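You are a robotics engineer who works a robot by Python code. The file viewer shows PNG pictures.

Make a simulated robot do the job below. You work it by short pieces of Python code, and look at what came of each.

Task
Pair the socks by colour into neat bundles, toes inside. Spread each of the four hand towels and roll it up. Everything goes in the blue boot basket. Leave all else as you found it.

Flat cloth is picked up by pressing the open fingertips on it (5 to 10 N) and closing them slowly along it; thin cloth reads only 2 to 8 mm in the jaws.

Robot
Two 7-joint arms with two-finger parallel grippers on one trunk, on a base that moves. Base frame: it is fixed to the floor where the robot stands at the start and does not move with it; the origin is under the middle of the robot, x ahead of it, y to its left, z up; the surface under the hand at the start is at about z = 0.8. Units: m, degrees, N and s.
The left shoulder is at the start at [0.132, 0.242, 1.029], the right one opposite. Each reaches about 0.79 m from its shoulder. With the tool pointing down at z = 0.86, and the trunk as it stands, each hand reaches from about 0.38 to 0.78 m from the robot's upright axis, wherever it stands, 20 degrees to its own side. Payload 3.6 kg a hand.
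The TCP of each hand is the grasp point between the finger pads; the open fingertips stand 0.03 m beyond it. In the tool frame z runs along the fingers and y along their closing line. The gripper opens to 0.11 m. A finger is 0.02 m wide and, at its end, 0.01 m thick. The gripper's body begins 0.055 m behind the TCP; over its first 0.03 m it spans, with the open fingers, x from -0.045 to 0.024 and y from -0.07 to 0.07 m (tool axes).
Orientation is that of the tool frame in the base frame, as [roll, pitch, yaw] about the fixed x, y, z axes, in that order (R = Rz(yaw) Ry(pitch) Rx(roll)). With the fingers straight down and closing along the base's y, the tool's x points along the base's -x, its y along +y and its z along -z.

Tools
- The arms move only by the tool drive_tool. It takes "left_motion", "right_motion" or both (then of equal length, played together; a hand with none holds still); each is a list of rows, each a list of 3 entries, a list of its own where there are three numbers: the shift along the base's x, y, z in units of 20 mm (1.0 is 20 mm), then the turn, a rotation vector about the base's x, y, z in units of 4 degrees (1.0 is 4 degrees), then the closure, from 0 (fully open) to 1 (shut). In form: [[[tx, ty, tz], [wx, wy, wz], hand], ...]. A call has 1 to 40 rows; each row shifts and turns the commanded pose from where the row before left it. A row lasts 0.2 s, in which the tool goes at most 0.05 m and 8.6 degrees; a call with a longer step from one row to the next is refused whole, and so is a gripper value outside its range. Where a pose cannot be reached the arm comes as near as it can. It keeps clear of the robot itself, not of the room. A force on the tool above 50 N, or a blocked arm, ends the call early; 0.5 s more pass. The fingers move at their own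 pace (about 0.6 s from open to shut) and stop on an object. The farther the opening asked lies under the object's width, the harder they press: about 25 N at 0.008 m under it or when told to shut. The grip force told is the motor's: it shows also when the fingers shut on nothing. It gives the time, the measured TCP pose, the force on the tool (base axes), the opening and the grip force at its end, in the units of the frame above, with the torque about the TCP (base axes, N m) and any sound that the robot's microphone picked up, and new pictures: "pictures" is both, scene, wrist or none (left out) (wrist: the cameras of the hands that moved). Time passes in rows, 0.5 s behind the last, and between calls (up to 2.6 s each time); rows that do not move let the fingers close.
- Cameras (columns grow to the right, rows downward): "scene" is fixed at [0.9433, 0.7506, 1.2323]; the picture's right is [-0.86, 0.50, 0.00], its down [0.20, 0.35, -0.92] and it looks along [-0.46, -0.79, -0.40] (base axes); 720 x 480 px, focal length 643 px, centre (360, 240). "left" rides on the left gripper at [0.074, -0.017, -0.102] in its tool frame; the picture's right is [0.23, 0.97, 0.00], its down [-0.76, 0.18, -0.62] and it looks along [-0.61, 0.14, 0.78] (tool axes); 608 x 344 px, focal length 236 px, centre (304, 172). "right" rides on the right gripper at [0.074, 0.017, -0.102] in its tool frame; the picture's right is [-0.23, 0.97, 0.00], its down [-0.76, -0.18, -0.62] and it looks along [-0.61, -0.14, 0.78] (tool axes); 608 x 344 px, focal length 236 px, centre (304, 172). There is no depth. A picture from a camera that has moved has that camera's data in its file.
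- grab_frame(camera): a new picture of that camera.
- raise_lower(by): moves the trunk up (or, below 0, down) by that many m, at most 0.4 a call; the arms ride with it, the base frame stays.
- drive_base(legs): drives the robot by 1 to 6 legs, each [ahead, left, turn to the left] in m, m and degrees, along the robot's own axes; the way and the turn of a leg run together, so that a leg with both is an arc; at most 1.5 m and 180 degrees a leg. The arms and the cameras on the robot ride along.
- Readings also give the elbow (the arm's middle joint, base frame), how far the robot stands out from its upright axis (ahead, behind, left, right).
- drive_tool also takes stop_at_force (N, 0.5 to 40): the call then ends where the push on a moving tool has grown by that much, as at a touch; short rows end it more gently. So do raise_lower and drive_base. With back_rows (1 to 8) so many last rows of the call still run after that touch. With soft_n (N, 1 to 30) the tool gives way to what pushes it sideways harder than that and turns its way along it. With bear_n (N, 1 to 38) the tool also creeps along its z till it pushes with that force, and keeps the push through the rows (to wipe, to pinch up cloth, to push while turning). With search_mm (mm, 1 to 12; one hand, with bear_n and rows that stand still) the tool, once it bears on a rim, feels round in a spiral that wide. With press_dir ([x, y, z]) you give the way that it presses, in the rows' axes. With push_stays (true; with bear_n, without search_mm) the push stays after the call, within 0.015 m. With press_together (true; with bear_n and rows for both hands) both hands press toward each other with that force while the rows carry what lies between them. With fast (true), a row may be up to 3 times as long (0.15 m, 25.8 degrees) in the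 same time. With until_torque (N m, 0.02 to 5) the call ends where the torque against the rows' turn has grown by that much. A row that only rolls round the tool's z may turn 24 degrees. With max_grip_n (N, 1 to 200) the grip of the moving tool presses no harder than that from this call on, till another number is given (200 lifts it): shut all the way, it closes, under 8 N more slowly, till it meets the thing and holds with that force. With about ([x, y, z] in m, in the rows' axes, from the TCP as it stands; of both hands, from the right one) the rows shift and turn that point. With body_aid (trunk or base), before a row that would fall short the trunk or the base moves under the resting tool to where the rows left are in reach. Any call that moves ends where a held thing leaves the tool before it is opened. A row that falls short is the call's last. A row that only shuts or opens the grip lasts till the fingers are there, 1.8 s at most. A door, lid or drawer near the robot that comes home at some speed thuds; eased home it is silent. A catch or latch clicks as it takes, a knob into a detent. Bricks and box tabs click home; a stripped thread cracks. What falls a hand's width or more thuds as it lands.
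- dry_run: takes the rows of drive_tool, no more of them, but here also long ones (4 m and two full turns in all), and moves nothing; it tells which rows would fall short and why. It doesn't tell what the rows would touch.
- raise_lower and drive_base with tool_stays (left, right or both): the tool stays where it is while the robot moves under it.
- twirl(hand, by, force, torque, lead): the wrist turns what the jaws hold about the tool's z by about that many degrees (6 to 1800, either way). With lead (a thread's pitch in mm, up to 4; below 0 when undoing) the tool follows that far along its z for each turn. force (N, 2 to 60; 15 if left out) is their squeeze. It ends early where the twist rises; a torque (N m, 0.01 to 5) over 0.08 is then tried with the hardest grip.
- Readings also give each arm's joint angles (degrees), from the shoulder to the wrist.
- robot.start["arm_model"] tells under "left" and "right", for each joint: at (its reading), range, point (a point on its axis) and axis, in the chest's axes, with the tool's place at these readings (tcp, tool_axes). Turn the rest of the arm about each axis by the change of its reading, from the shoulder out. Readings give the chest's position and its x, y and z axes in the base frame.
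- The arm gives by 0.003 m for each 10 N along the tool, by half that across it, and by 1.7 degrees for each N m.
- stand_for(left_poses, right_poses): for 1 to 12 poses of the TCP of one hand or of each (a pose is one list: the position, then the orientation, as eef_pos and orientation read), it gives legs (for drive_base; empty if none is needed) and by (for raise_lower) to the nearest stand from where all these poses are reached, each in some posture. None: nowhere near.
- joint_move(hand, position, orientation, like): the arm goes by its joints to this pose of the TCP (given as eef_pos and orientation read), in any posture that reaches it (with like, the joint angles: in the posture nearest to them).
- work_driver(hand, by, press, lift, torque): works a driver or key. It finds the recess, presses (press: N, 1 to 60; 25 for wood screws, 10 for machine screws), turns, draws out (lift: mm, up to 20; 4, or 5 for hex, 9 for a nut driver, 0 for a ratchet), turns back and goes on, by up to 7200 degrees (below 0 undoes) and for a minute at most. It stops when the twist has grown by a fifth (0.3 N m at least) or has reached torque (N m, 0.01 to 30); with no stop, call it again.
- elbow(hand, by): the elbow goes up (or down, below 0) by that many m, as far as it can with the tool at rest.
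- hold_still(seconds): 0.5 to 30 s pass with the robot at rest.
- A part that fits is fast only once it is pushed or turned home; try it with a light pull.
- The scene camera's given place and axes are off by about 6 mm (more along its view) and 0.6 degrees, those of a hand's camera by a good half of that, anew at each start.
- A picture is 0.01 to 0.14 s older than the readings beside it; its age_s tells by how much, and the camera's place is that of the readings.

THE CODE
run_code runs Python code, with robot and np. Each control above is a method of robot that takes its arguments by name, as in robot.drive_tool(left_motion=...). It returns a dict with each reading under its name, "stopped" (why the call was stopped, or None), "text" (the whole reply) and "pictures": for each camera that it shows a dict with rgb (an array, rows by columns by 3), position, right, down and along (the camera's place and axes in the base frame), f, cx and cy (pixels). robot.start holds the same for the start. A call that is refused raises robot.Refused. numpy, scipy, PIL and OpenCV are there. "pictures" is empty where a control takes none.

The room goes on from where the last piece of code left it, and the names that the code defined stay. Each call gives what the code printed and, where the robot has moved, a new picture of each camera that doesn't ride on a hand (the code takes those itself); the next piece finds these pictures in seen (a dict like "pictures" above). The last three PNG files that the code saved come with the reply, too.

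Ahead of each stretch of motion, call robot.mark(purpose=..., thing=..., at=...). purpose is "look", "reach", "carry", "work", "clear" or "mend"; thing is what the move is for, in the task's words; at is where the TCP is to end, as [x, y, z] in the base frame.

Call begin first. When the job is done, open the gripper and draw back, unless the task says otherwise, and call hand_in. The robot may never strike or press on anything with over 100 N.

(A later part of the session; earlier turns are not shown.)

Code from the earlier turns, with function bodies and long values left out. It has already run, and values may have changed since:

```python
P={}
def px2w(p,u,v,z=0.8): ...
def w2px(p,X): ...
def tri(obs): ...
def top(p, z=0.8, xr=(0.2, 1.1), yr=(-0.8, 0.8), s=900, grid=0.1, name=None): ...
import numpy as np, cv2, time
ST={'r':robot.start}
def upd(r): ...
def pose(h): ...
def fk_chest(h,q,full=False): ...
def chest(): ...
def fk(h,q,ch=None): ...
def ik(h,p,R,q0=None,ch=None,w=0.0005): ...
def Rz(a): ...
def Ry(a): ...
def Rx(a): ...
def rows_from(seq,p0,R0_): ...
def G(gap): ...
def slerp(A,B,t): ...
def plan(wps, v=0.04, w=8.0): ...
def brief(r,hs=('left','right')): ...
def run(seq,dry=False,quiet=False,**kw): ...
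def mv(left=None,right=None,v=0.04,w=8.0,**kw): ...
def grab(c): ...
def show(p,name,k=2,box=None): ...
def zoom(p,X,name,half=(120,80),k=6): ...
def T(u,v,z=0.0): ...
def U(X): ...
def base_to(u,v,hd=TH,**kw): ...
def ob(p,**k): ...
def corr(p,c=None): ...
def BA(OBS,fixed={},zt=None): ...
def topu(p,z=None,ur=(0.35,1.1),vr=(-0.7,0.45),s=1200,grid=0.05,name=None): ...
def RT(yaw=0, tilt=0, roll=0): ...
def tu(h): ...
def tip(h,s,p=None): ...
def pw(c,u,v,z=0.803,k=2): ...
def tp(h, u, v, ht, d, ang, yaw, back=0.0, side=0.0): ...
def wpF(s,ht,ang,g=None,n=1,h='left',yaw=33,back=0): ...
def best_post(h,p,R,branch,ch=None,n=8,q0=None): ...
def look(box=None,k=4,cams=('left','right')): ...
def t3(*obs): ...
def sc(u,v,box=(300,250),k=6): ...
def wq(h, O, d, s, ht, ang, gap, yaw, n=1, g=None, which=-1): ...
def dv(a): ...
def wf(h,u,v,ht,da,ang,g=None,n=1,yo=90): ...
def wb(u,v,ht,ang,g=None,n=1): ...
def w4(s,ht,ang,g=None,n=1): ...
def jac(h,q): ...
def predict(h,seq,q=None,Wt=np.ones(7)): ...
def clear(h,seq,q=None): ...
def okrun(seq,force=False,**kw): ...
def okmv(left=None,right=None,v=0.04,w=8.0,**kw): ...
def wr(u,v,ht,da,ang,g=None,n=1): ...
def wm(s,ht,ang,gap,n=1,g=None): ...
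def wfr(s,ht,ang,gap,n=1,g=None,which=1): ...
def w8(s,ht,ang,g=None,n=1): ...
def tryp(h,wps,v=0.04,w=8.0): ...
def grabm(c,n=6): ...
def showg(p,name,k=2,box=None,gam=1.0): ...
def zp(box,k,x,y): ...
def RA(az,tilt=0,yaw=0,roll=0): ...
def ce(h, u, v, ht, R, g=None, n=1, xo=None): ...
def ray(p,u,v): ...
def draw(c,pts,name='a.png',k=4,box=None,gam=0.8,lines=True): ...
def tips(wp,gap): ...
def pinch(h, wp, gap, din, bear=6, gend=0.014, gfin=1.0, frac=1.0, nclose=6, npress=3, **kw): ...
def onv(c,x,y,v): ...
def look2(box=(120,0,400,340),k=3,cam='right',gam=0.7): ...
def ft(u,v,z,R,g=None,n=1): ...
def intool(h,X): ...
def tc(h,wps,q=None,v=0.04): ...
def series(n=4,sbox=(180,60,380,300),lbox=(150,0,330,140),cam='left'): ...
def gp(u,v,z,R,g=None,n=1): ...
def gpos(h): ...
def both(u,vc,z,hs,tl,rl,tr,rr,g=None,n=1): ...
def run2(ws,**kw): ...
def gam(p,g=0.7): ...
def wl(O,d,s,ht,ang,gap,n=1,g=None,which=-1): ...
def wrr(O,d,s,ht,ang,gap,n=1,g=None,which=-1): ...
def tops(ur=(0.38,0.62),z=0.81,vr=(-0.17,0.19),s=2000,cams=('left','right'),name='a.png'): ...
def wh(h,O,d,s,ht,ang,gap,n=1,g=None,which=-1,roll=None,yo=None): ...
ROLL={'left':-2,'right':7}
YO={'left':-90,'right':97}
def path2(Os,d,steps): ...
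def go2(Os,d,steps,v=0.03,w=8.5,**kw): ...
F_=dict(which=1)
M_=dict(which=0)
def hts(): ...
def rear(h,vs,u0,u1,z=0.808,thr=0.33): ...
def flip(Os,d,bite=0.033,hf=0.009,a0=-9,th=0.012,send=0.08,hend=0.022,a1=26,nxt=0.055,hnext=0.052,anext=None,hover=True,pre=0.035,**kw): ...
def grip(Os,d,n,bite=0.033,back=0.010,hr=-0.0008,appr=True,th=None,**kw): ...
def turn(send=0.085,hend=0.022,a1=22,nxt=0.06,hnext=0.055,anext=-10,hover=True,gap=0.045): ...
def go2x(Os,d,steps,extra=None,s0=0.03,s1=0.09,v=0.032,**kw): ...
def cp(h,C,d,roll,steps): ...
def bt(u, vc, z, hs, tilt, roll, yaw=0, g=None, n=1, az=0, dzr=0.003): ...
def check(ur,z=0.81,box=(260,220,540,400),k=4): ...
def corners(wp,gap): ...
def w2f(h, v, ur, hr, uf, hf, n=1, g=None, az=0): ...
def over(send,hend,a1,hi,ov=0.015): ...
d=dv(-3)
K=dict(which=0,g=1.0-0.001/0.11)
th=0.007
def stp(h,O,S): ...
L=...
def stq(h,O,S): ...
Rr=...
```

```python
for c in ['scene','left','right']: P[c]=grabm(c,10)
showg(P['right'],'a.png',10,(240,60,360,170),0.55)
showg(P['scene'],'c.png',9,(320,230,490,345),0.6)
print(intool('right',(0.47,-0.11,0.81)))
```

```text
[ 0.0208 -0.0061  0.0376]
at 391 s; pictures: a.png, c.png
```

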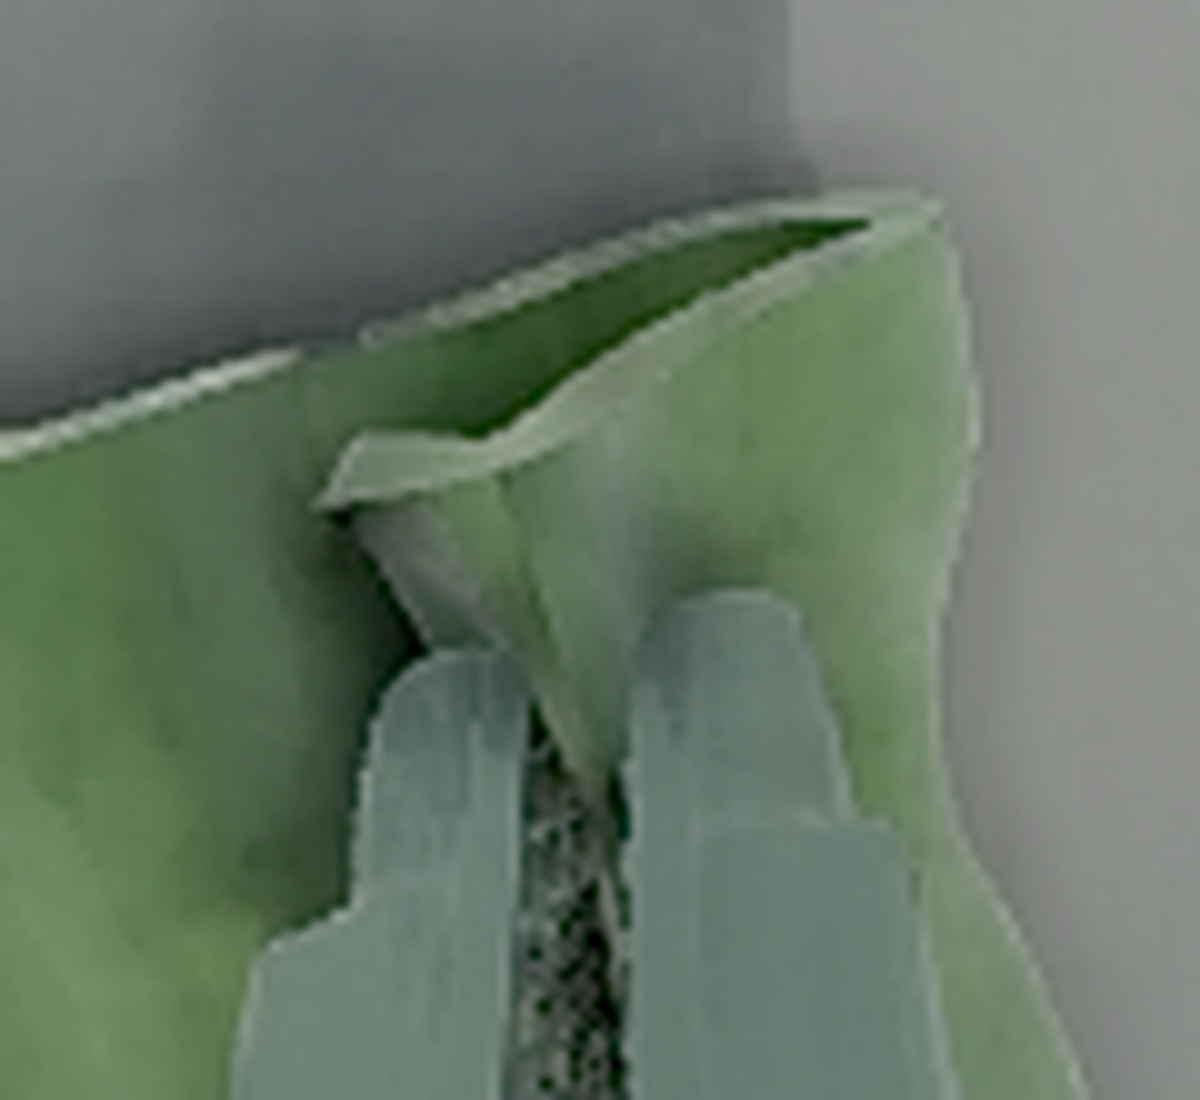

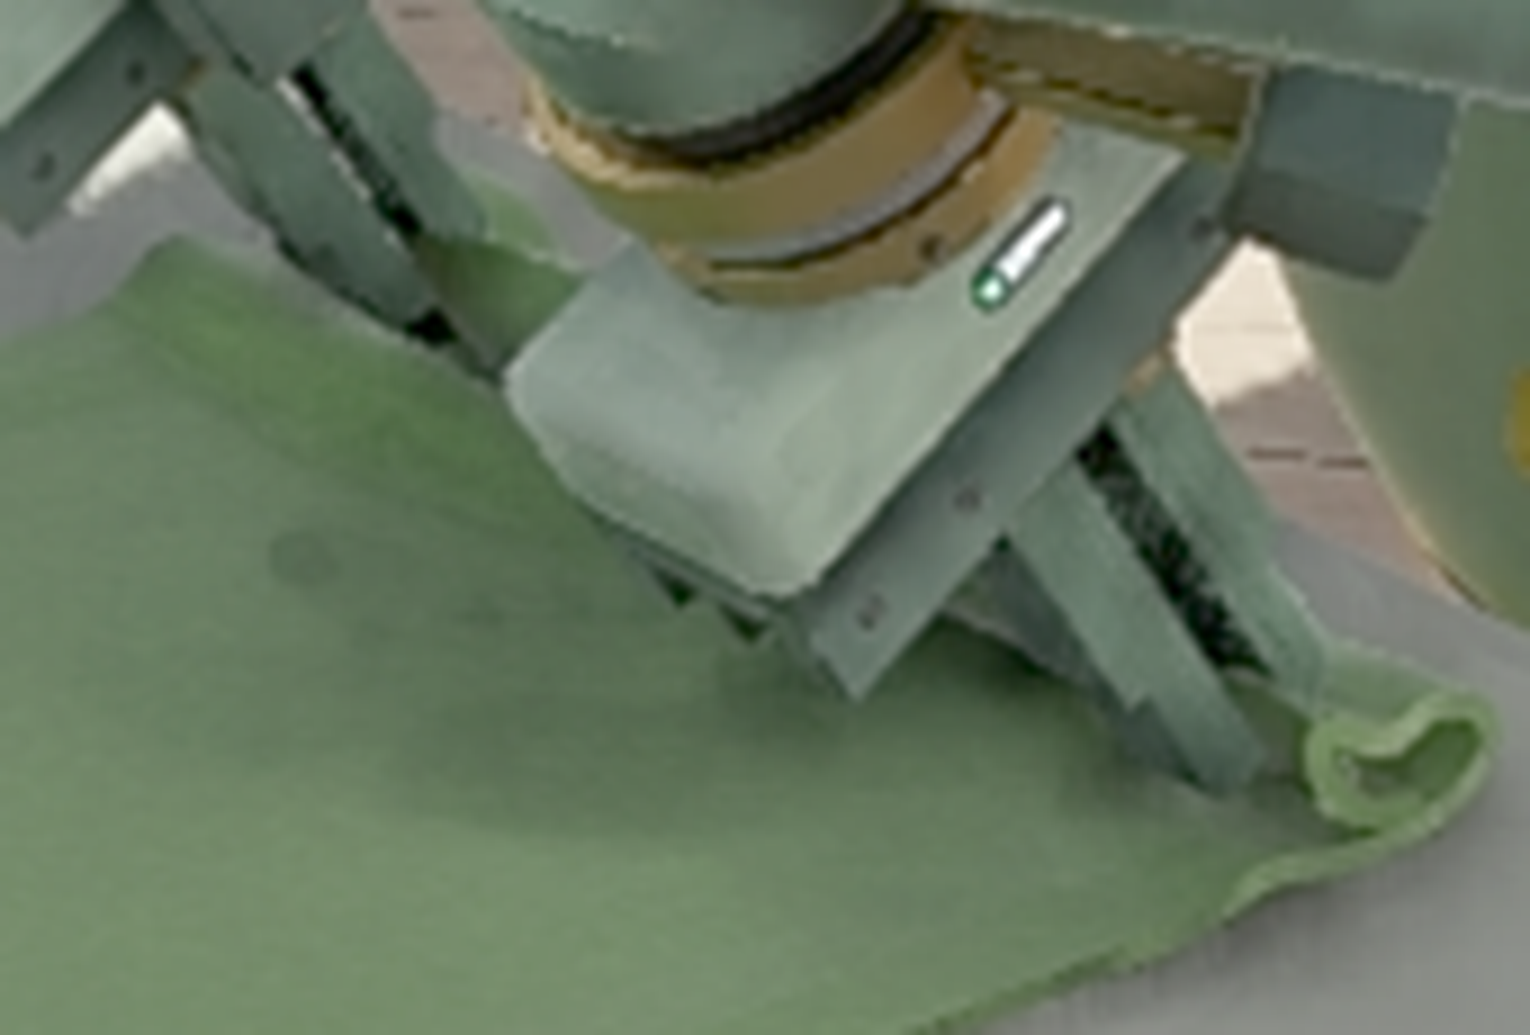

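```python
ROLL.update(left=3,right=-2); YO.update(left=-90,right=90)
def rel(send,hend,a1,th,g): return [(send,hend,a1,th,1,dict(which=0,g=g)),(send+th/2+0.020,hend-0.002,a1,th+0.020,3,F_),(send+th/2+0.036,hend+0.014,a1-8,th+0.028,1,F_)]
L=path2({'left':(0.400,0.103)},d,rel(0.073,0.012,34,0.007,K['g']))['left']
Rr=path2({'right':(0.400,-0.085)},d,rel(0.066,0.014,34,0.007,K['g']))['right']
ROLL.update(left=6,right=-2); YO.update(right=94)
L+=path2({'left':(0.400,0.098)},d,[(0.066,0.05,-8,0.05,3,M_)])['left']
Rr+=path2({'right':(0.400,-0.082)},d,[(0.056,0.05,-8,0.05,3,M_)])['right']
robot.mark(purpose='work',thing='green hand towel',at=list(Rr[-1][0]))
r=okmv(left=L,right=Rr,v=0.03,w=8.5)
check((0.40,0.58),0.812)
```

```text
left clear {'table': np.float64(0.136), 'basket': np.float64(0.409), 'tray': np.float64(0.1)} elbow zmin 1.017
right clear {'table': np.float64(0.141), 'basket': np.float64(0.069), 'tray': np.float64(0.434)} elbow zmin 1.003
DRY 10 every row is in reach
t=393.2 stopped=None
 left: [0.4421, 0.1594, 0.881] [172.0, -5.8, 95.8] F=[0.2, -0.1, -0.3] gap=0.05 gf=0.0 q=[120.0, 29.7, -91.0, 136.1, 131.8, -114.7, 51.1]
 right: [0.4593, -0.0157, 0.8837] [-171.9, -2.2, -80.4] F=[-0.2, -0.5, 0.1] gap=0.0502 gf=0.0 q=[116.5, 24.6, -86.8, 134.6, -125.7, 115.5, 159.9]
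 left joints allow a turn about the tool's z of: [250.0, -160.0] | right joints allow a turn about the tool's z of: [40.0, -340.0]
[np.float64(0.454), np.float64(0.4545), np.float64(0.4545), np.float64(0.453), np.float64(0.4515)] [np.float64(0.452), np.float64(0.451), np.float64(0.452), np.float64(0.453), np.float64(0.4505)]
at 393 s; pictures: scene, a.png, b.png, c.png
```

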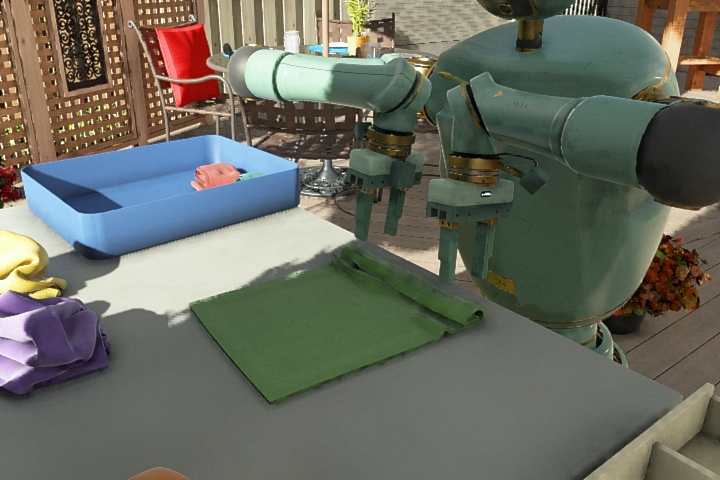

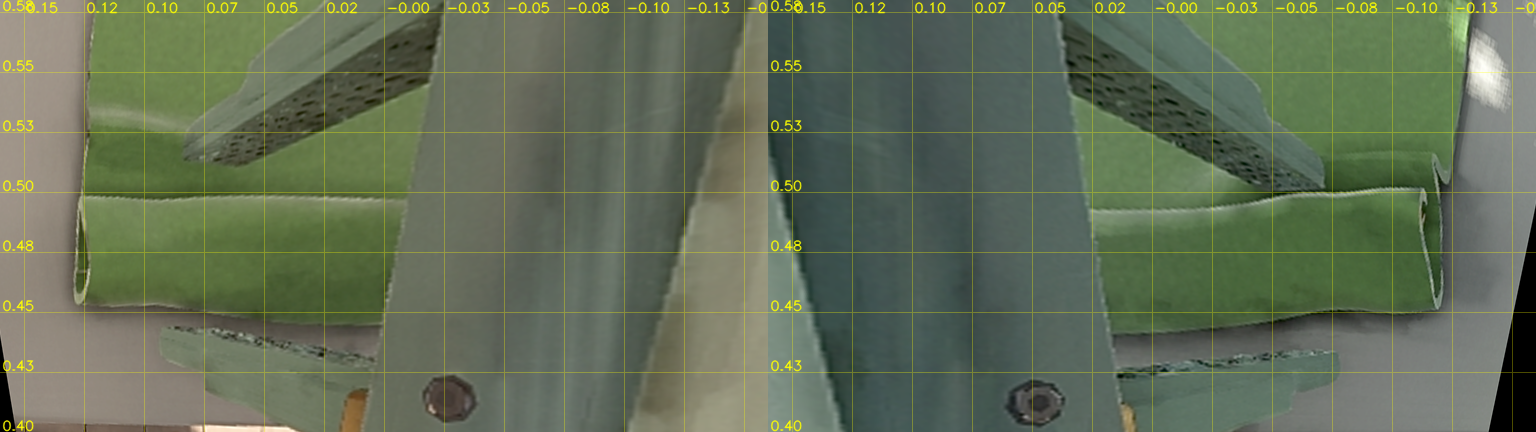

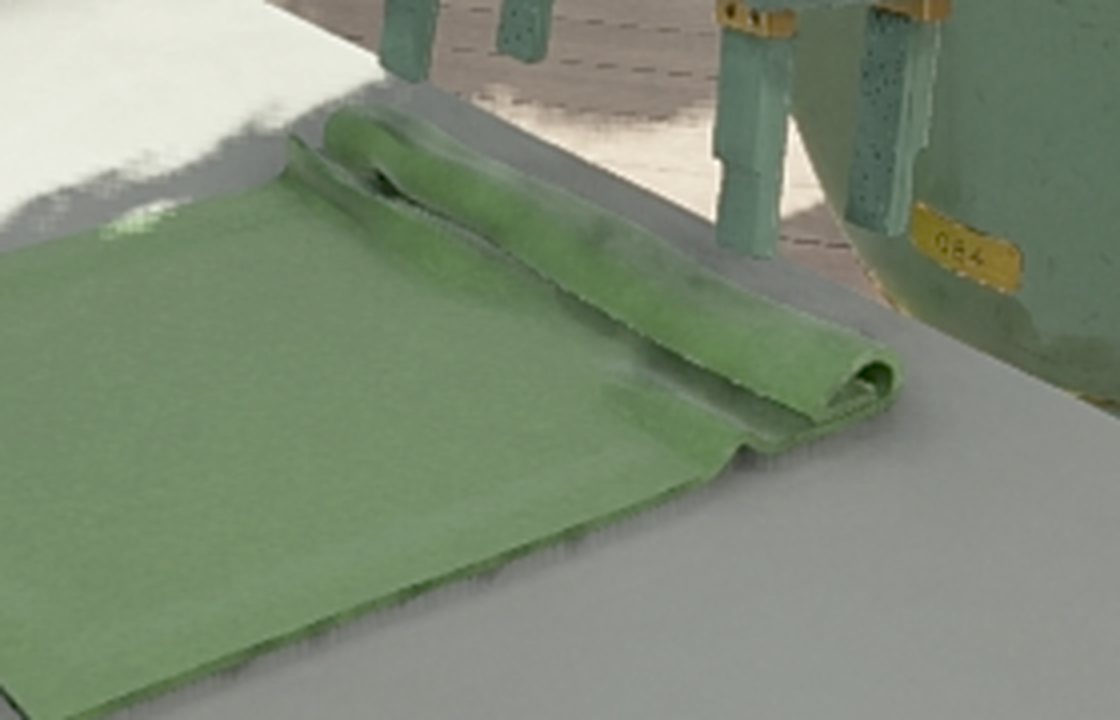

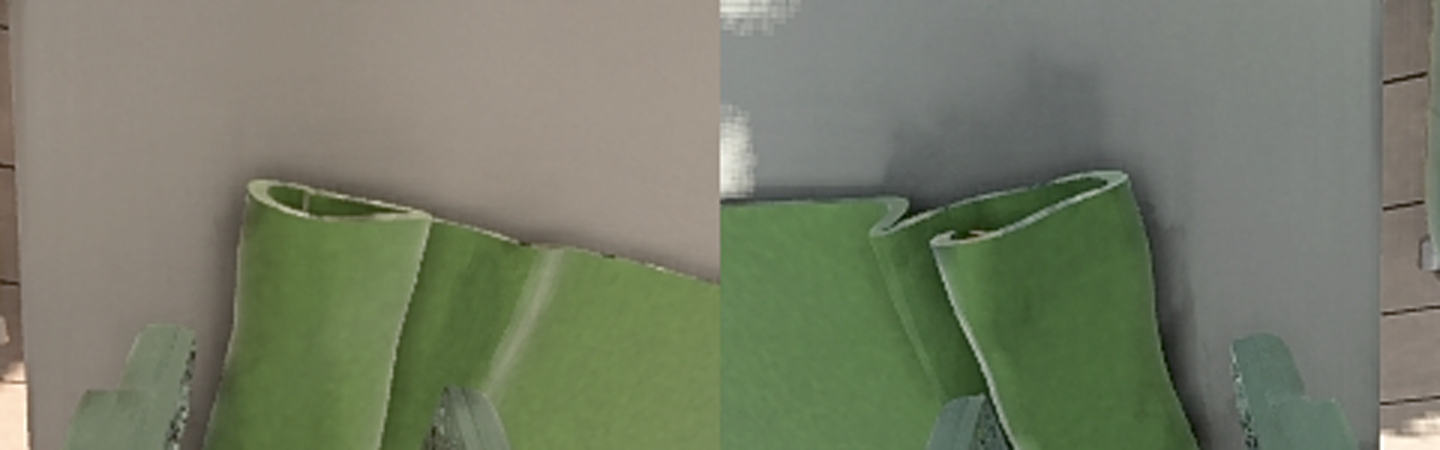

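```python
showg(P['scene'],'a.png',5,(170,230,490,420),0.7)
for x,y in ((189.5,303),(271.5,403.5)): print(pw('scene',x,y,0.803,1))
```

```text
[ 0.73807347 -0.14481097  0.803     ]
[0.76667513 0.11273998 0.803     ]
at 393 s; pictures: a.png
```

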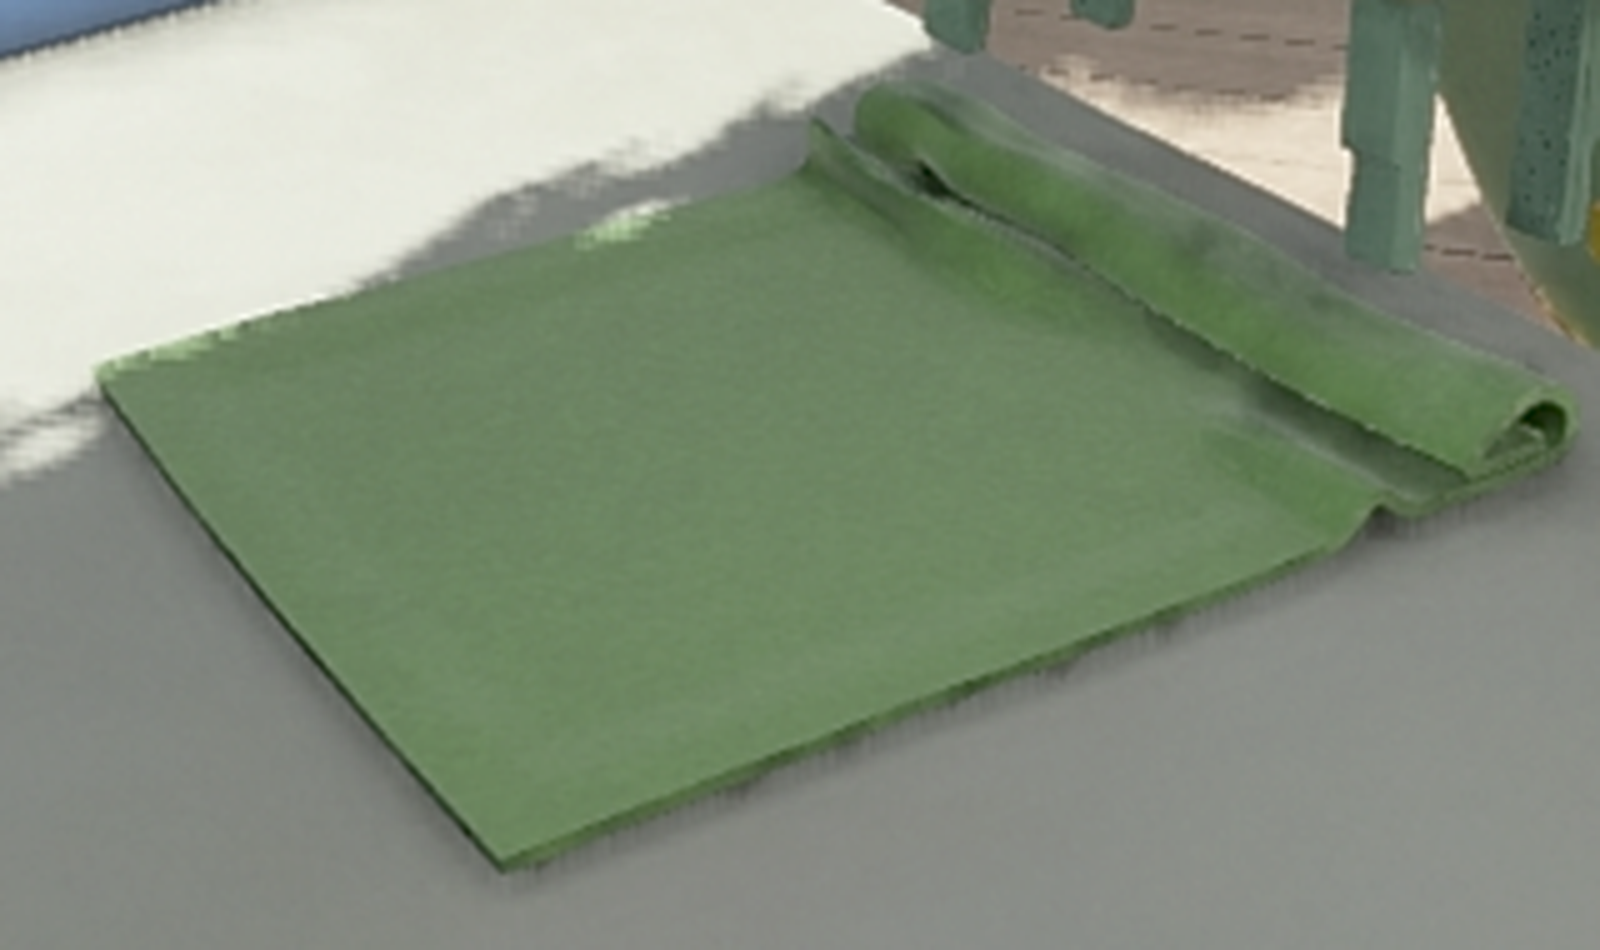

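```python
def grip2(n,bite,back=0.009,hr=-0.0005,th=None,drift=0.003,hf=None,appr=True,extra_a=6,nrow=3):
    hf=hf or -0.0032+0.0035*n; gap=bite+back; th=th or 0.0036*n+0.001
    a0=-np.degrees(np.arcsin((hf-hr)/gap)); a1=a0-extra_a; gap=gap/np.cos(np.radians(a0)); g=G(max(th-0.008,0.001))
    st=([(bite,hf+0.024,a0,gap,1,F_)] if appr else [])+[(bite,hf,a0,gap,2,F_),(bite-drift*0.5,hf-0.0005,a0-extra_a*0.66,(gap+th)/2,nrow,F_),(bite-drift,hf-0.0005,a1,th+0.003,nrow,F_),(bite-drift,hf,a1,th,2,dict(which=1,g=g))]
    ST['flip']=dict(th=th,a=a1,s0=bite-drift-th/2,g=g)
    return st
d=dv(-3); ROLL.update(left=4,right=-2); YO.update(left=-90,right=93)
Os={'left':(0.4535,0.094),'right':(0.451,-0.082)}
W={}
for h,b,dz in (('left',0.034,0),('right',0.037,0.0007)):
    W.update(path2({h:Os[h]},d,grip2(3,b,hr=-0.0005+dz,hf=0.0073+dz,th=0.011)))
robot.mark(purpose='work',thing='green hand towel',at=list(W['right'][-1][0]))
r=okmv(left=W['left'],right=W['right'],v=0.03,w=8.5)
hts()
check((0.42,0.58),0.812)
```

```text
left clear {'table': np.float64(0.157), 'basket': np.float64(0.413), 'tray': np.float64(0.121)} elbow zmin 1.039
right clear {'table': np.float64(0.162), 'basket': np.float64(0.109), 'tray': np.float64(0.426)} elbow zmin 1.044
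DRY 11 every row is in reach
t=396.2 stopped=None
 left: [0.4518, 0.16, 0.8369] [163.8, -4.1, 95.6] F=[0.0, -0.2, 1.0] gap=0.0111 gf=21.3 q=[111.9, 30.0, -95.0, 140.4, 113.8, -115.9, 55.6]
 right: [0.4772, -0.0097, 0.8419] [-164.5, -3.0, -81.4] F=[-1.0, -1.8, 7.5] gap=0.0086 gf=16.1 q=[114.4, 22.6, -95.4, 135.3, -138.7, 113.1, 164.9]
 left joints allow a turn about the tool's z of: [250.0, -120.0] | right joints allow a turn about the tool's z of: [30.0, -360.0]
left rear [0.4738 0.0926 0.0056] front [0.4844 0.0919 0.0087]
right rear [ 0.4743 -0.0825  0.0079] front [ 0.4825 -0.0824  0.0102]
[np.float64(0.473), np.float64(0.476), np.float64(0.4765), np.float64(0.4775), np.float64(0.479)] [np.float64(0.475), np.float64(0.4725), np.float64(0.4745), np.float64(0.4765), np.float64(0.4785)]
at 396 s; pictures: scene, a.png, b.png, c.png
```

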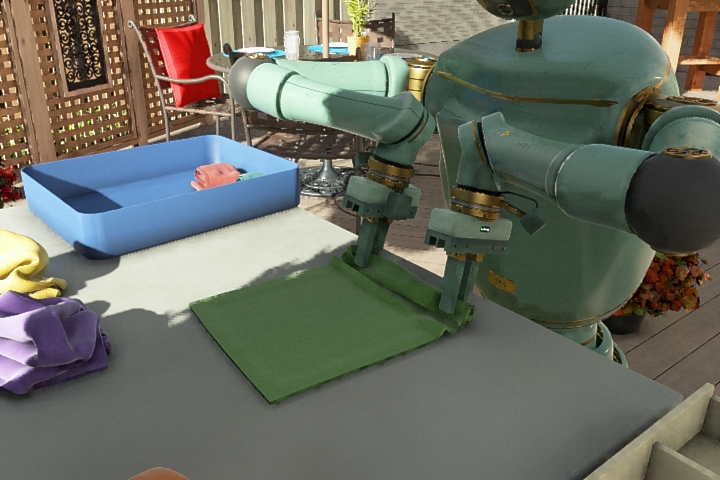

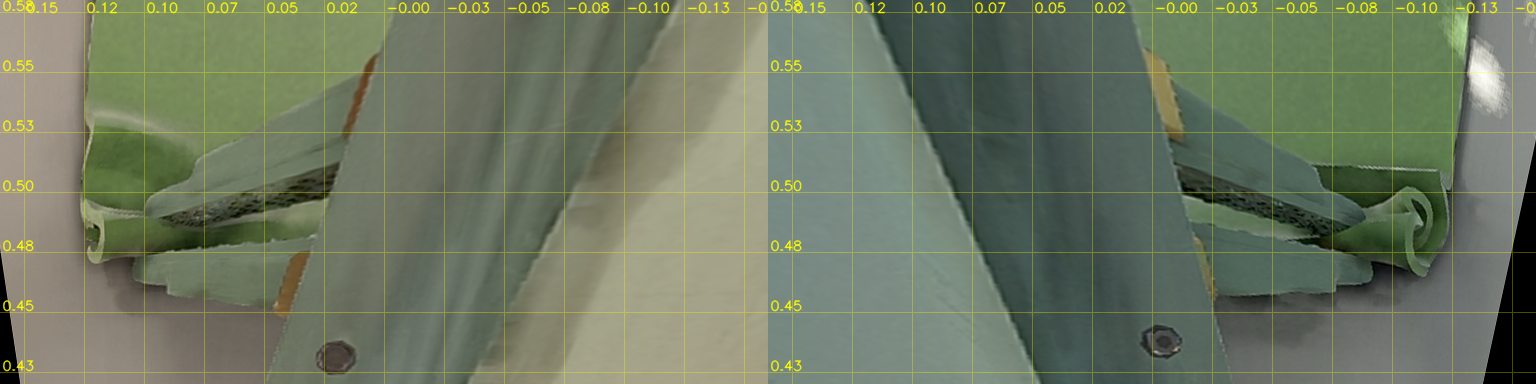

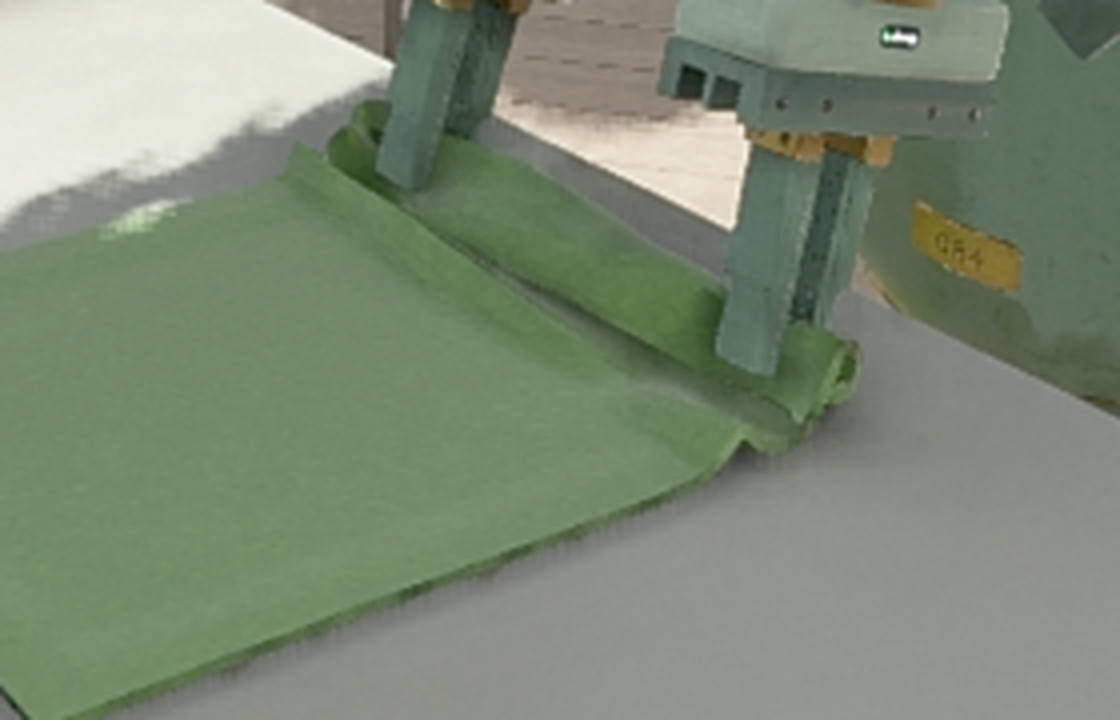

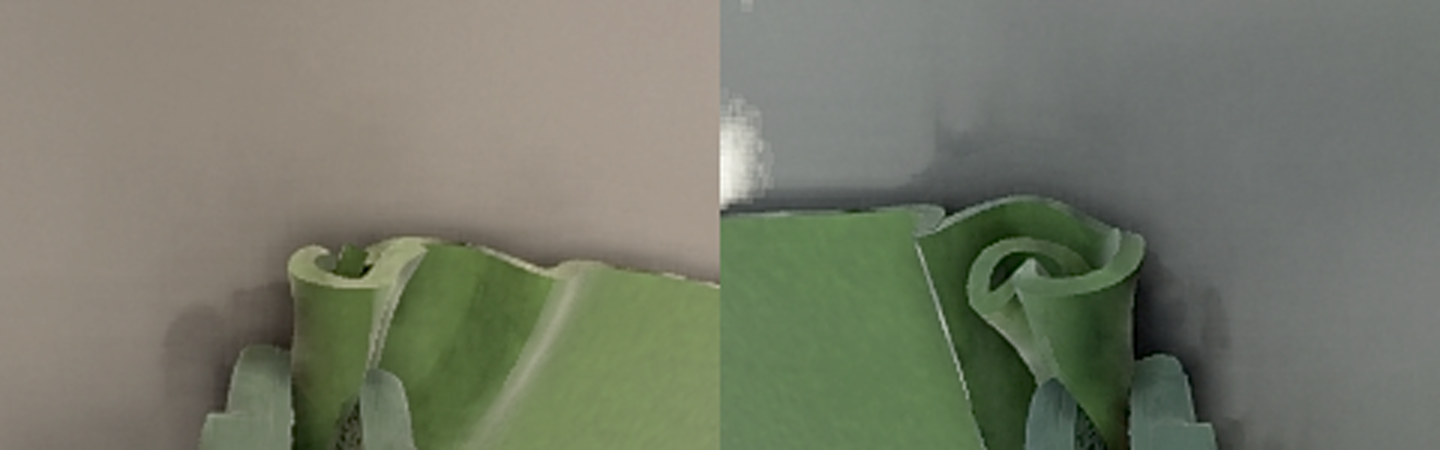

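```python
def throw(s0,back,send,hend,a0,a1,hi,th,g,h0=0.012):
    # s0: where the tips are; back: how far the towel is drawn in; send: counted from the drawn-in rear edge
    K=dict(which=0,g=g); b=s0-back; e=send-back
    return [(b,h0+0.004,a0+0.08*(a1-a0),th,2,K),(b+0.08*(e-b),0.5*(hi+h0)+0.004,a0+0.26*(a1-a0),th,1,K),(b+0.34*(e-b),hi,a0+0.46*(a1-a0),th,1,K),(b+0.62*(e-b),hi-0.25*(hi-hend),a0+0.66*(a1-a0),th,1,K),(b+0.84*(e-b),hi-0.68*(hi-hend),a0+0.85*(a1-a0),th,1,K),(e,hend,a1,th,1,K)]
f=ST['flip']; d=dv(-5)
Os={'left':(0.4535,0.0935),'right':(0.451,-0.0805)}
YO.update(right=92)
W={}
W.update(path2({'left':Os['left']},d,throw(0.0255,0.010,0.068,0.017,-16,32,0.038,0.011,f['g'])))
W.update(path2({'right':Os['right']},d,throw(0.0275,0.028,0.073,0.018,-16,32,0.039,0.009,f['g'])))
r=okmv(left=W['left'],right=W['right'],v=0.03,w=8.5)
hts()
check((0.42,0.58),0.812)
```

```text
left clear {'table': np.float64(0.145), 'basket': np.float64(0.394), 'tray': np.float64(0.123)} elbow zmin 1.033
right clear {'table': np.float64(0.149), 'basket': np.float64(0.079), 'tray': np.float64(0.426)} elbow zmin 1.014
DRY 11 every row is in reach
t=399.0 stopped=None
 left: [0.5088, 0.164, 0.8435] [-147.9, -3.6, 93.5] F=[-0.4, -0.5, 1.2] gap=0.0095 gf=20.1 q=[110.0, 23.7, -96.2, 93.9, 163.2, -125.5, 21.9]
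 right: [0.5195, -0.0076, 0.846] [147.8, -1.0, -85.1] F=[-1.6, 0.6, 0.0] gap=0.0073 gf=13.5 q=[105.3, 23.9, -89.5, 96.7, -103.3, 121.0, 127.0]
 left joints allow a turn about the tool's z of: [200.0, -160.0] | right joints allow a turn about the tool's z of: [70.0, -300.0]
left rear [0.5078 0.0893 0.0197] front [0.5159 0.0889 0.0146]
right rear [ 0.4935 -0.0844  0.0186] front [ 0.4996 -0.0848  0.0147]
[np.float64(0.4925), np.float64(0.4785), np.float64(0.484), np.float64(0.505), np.float64(0.507)] [np.float64(0.461), np.float64(0.4595), np.float64(0.463), np.float64(0.4765), np.float64(0.4895)]
at 399 s; pictures: scene, a.png, b.png, c.png
```

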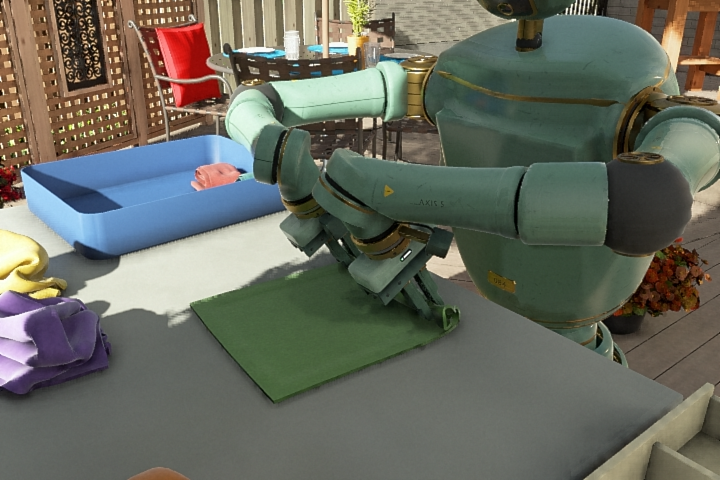

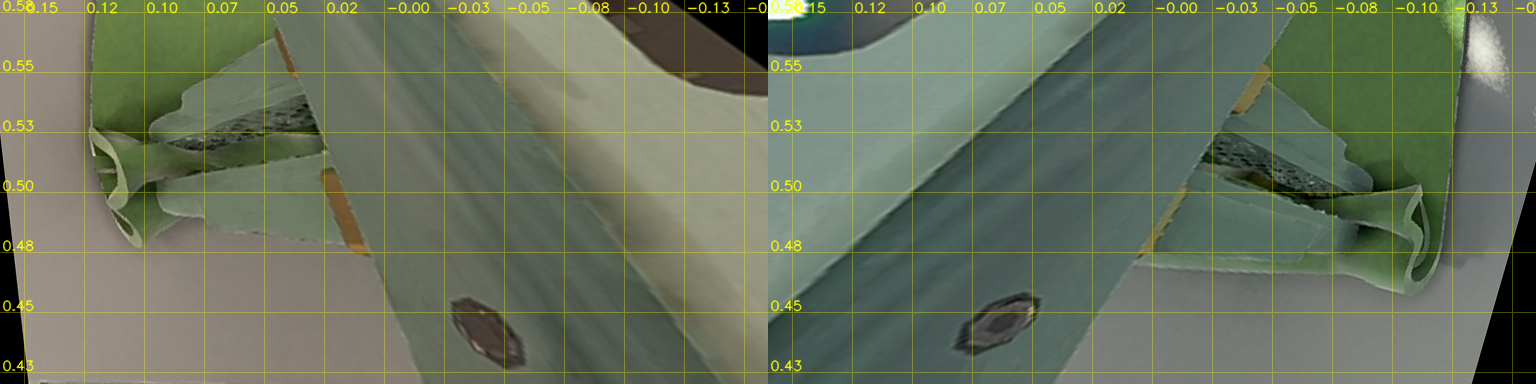

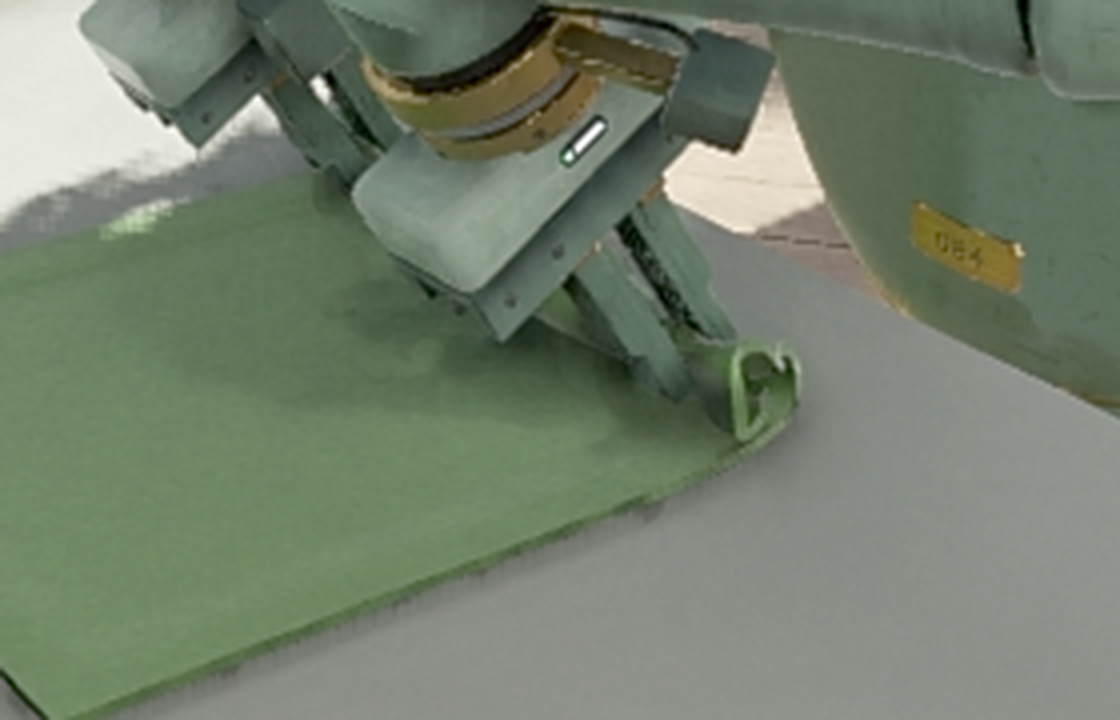

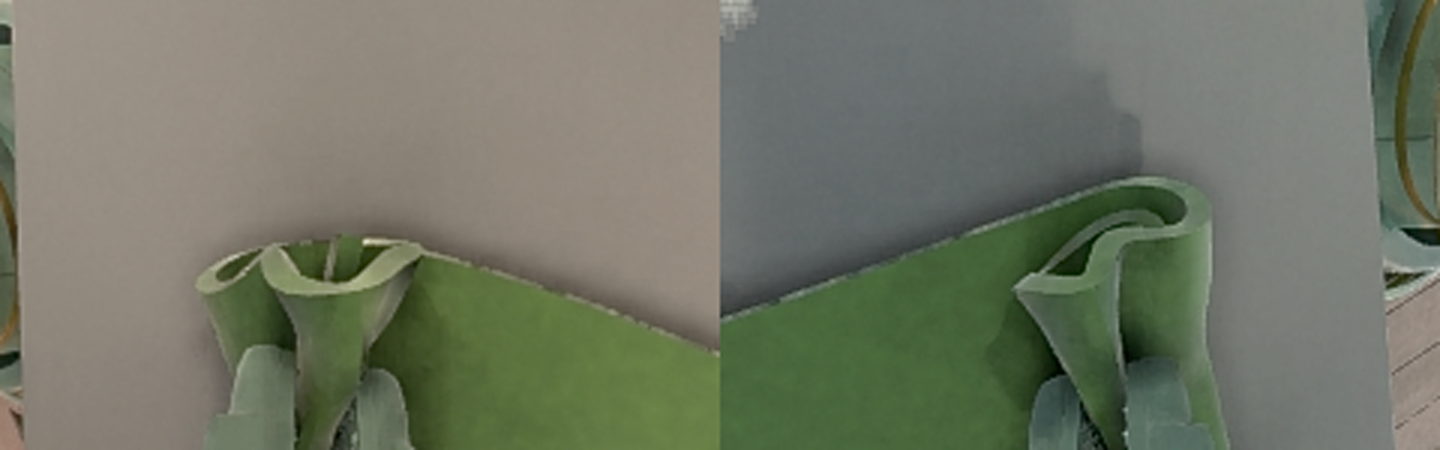

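```python
K=dict(which=0,g=f['g']); ROLL.update(left=2)
W={}
W.update(path2({'left':Os['left']},d,[(0.075,0.017,32,0.011,3,K)]))
W.update(path2({'right':Os['right']},d,[(0.054,0.018,32,0.009,3,K)]))
r=okmv(left=W['left'],right=W['right'],v=0.03,w=8.5)
check((0.42,0.58),0.812)
```

```text
left clear {'table': np.float64(0.144), 'basket': np.float64(0.397), 'tray': np.float64(0.12)} elbow zmin 1.029
right clear {'table': np.float64(0.147), 'basket': np.float64(0.078), 'tray': np.float64(0.436)} elbow zmin 1.012
DRY 3 every row is in reach
t=399.9 stopped=None
 left: [0.5254, 0.1651, 0.8439] [-148.1, -2.3, 93.4] F=[-0.8, 0.2, 0.4] gap=0.0095 gf=19.3 q=[109.7, 22.7, -95.6, 89.7, 163.5, -126.9, 19.3]
 right: [0.5276, -0.0069, 0.8477] [147.8, -1.0, -84.6] F=[-1.6, 0.4, -1.1] gap=0.0073 gf=13.2 q=[106.1, 23.2, -90.3, 94.5, -103.2, 121.8, 124.5]
 left joints allow a turn about the tool's z of: [200.0, -160.0] | right joints allow a turn about the tool's z of: [50.0, -290.0]
[np.float64(0.512), np.float64(0.4995), np.float64(0.4965), np.float64(0.5215), np.float64(0.522)] [np.float64(0.4685), np.float64(0.467), np.float64(0.469), np.float64(0.4755), np.float64(0.496)]
at 400 s; pictures: scene, a.png, b.png, c.png
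```

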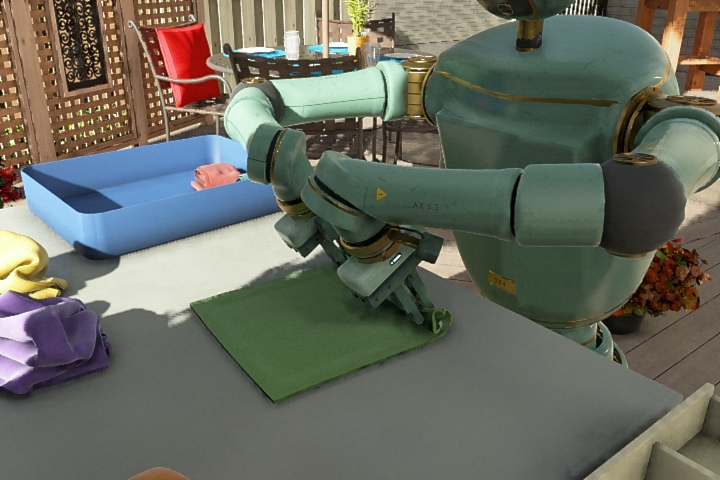

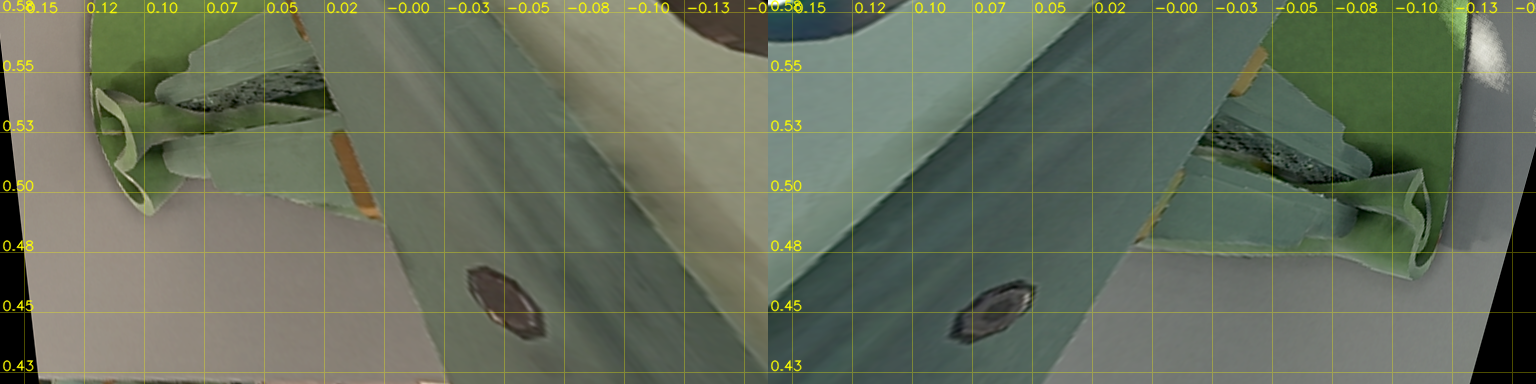

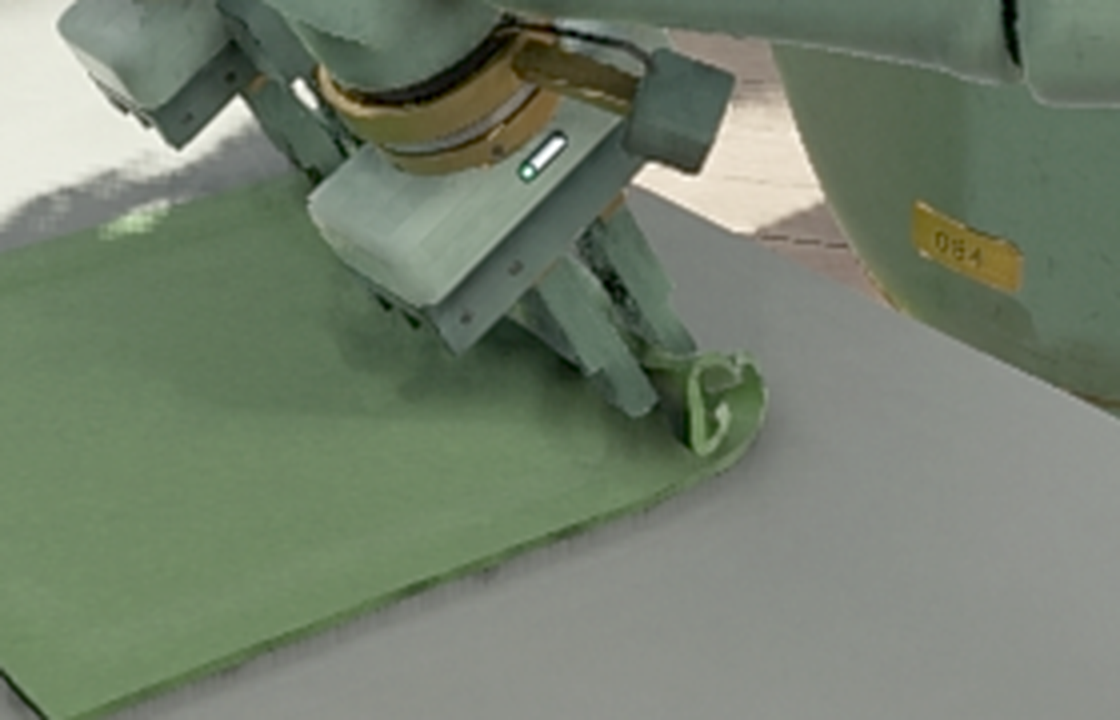

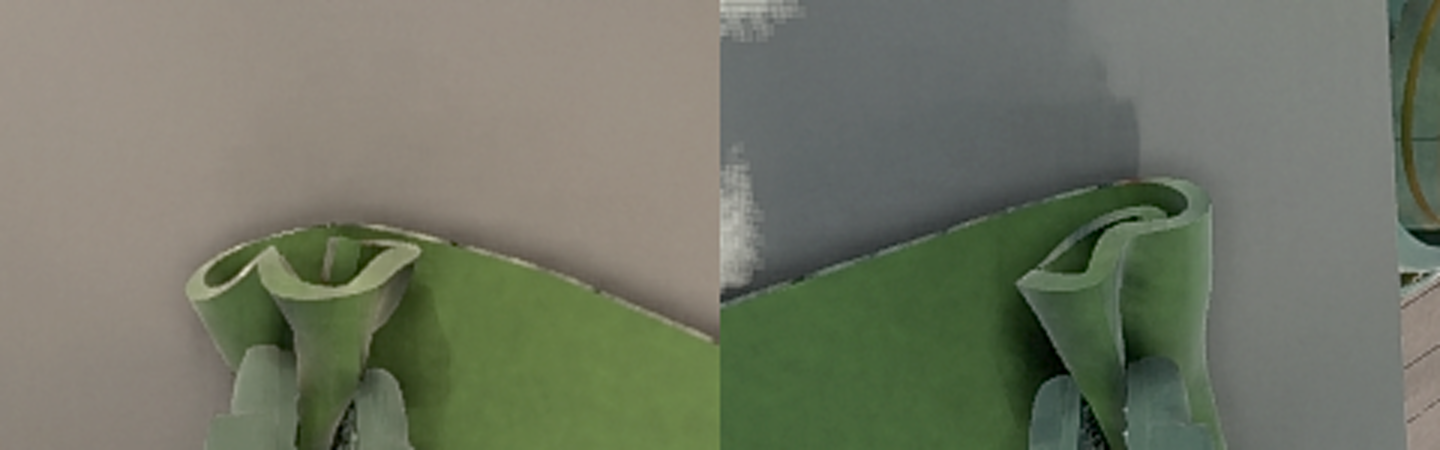

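```python
def rel(send,hf,a1,th,nxt=None,gap=0.055,hn=0.055):
    st=[(send+th/2+0.018,hf,a1-3,th+0.018,3,F_),(send+th/2+0.034,hf+0.018,a1-11,th+0.028,1,F_)]
    if nxt is not None: st.append((nxt,hn,-12,gap,3,M_))
    return st
W={}
W.update(path2({'left':Os['left']},d,rel(0.075,0.0155,31,0.010,0.066)))
W.update(path2({'right':Os['right']},d,rel(0.054,0.0165,31,0.008,0.045)))
r=okmv(left=W['left'],right=W['right'],v=0.03,w=8.5)
check((0.43,0.59),0.814)
```

```text
left clear {'table': np.float64(0.149), 'basket': np.float64(0.4), 'tray': np.float64(0.123)} elbow zmin 1.032
right clear {'table': np.float64(0.153), 'basket': np.float64(0.084), 'tray': np.float64(0.438)} elbow zmin 1.018
DRY 8 every row is in reach
t=402.2 stopped=None
 left: [0.4938, 0.1628, 0.8854] [167.7, -1.5, 93.5] F=[0.2, -0.1, -0.3] gap=0.0554 gf=0.1 q=[114.5, 33.1, -86.9, 130.2, 123.8, -114.7, 39.9]
 right: [0.4962, -0.0084, 0.8892] [-167.8, -2.3, -84.5] F=[-0.1, -0.3, 0.0] gap=0.0552 gf=0.1 q=[118.6, 24.8, -89.4, 129.5, -128.8, 114.8, 158.9]
 left joints allow a turn about the tool's z of: [240.0, -170.0] | right joints allow a turn about the tool's z of: [40.0, -340.0]
[np.float64(0.504), np.float64(0.505), np.float64(0.5065), np.float64(0.5065), np.float64(0.504)] [np.float64(0.474), np.float64(0.477), np.float64(0.479), np.float64(0.481), np.float64(0.482)]
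at 402 s; pictures: scene, a.png, b.png, c.png
```

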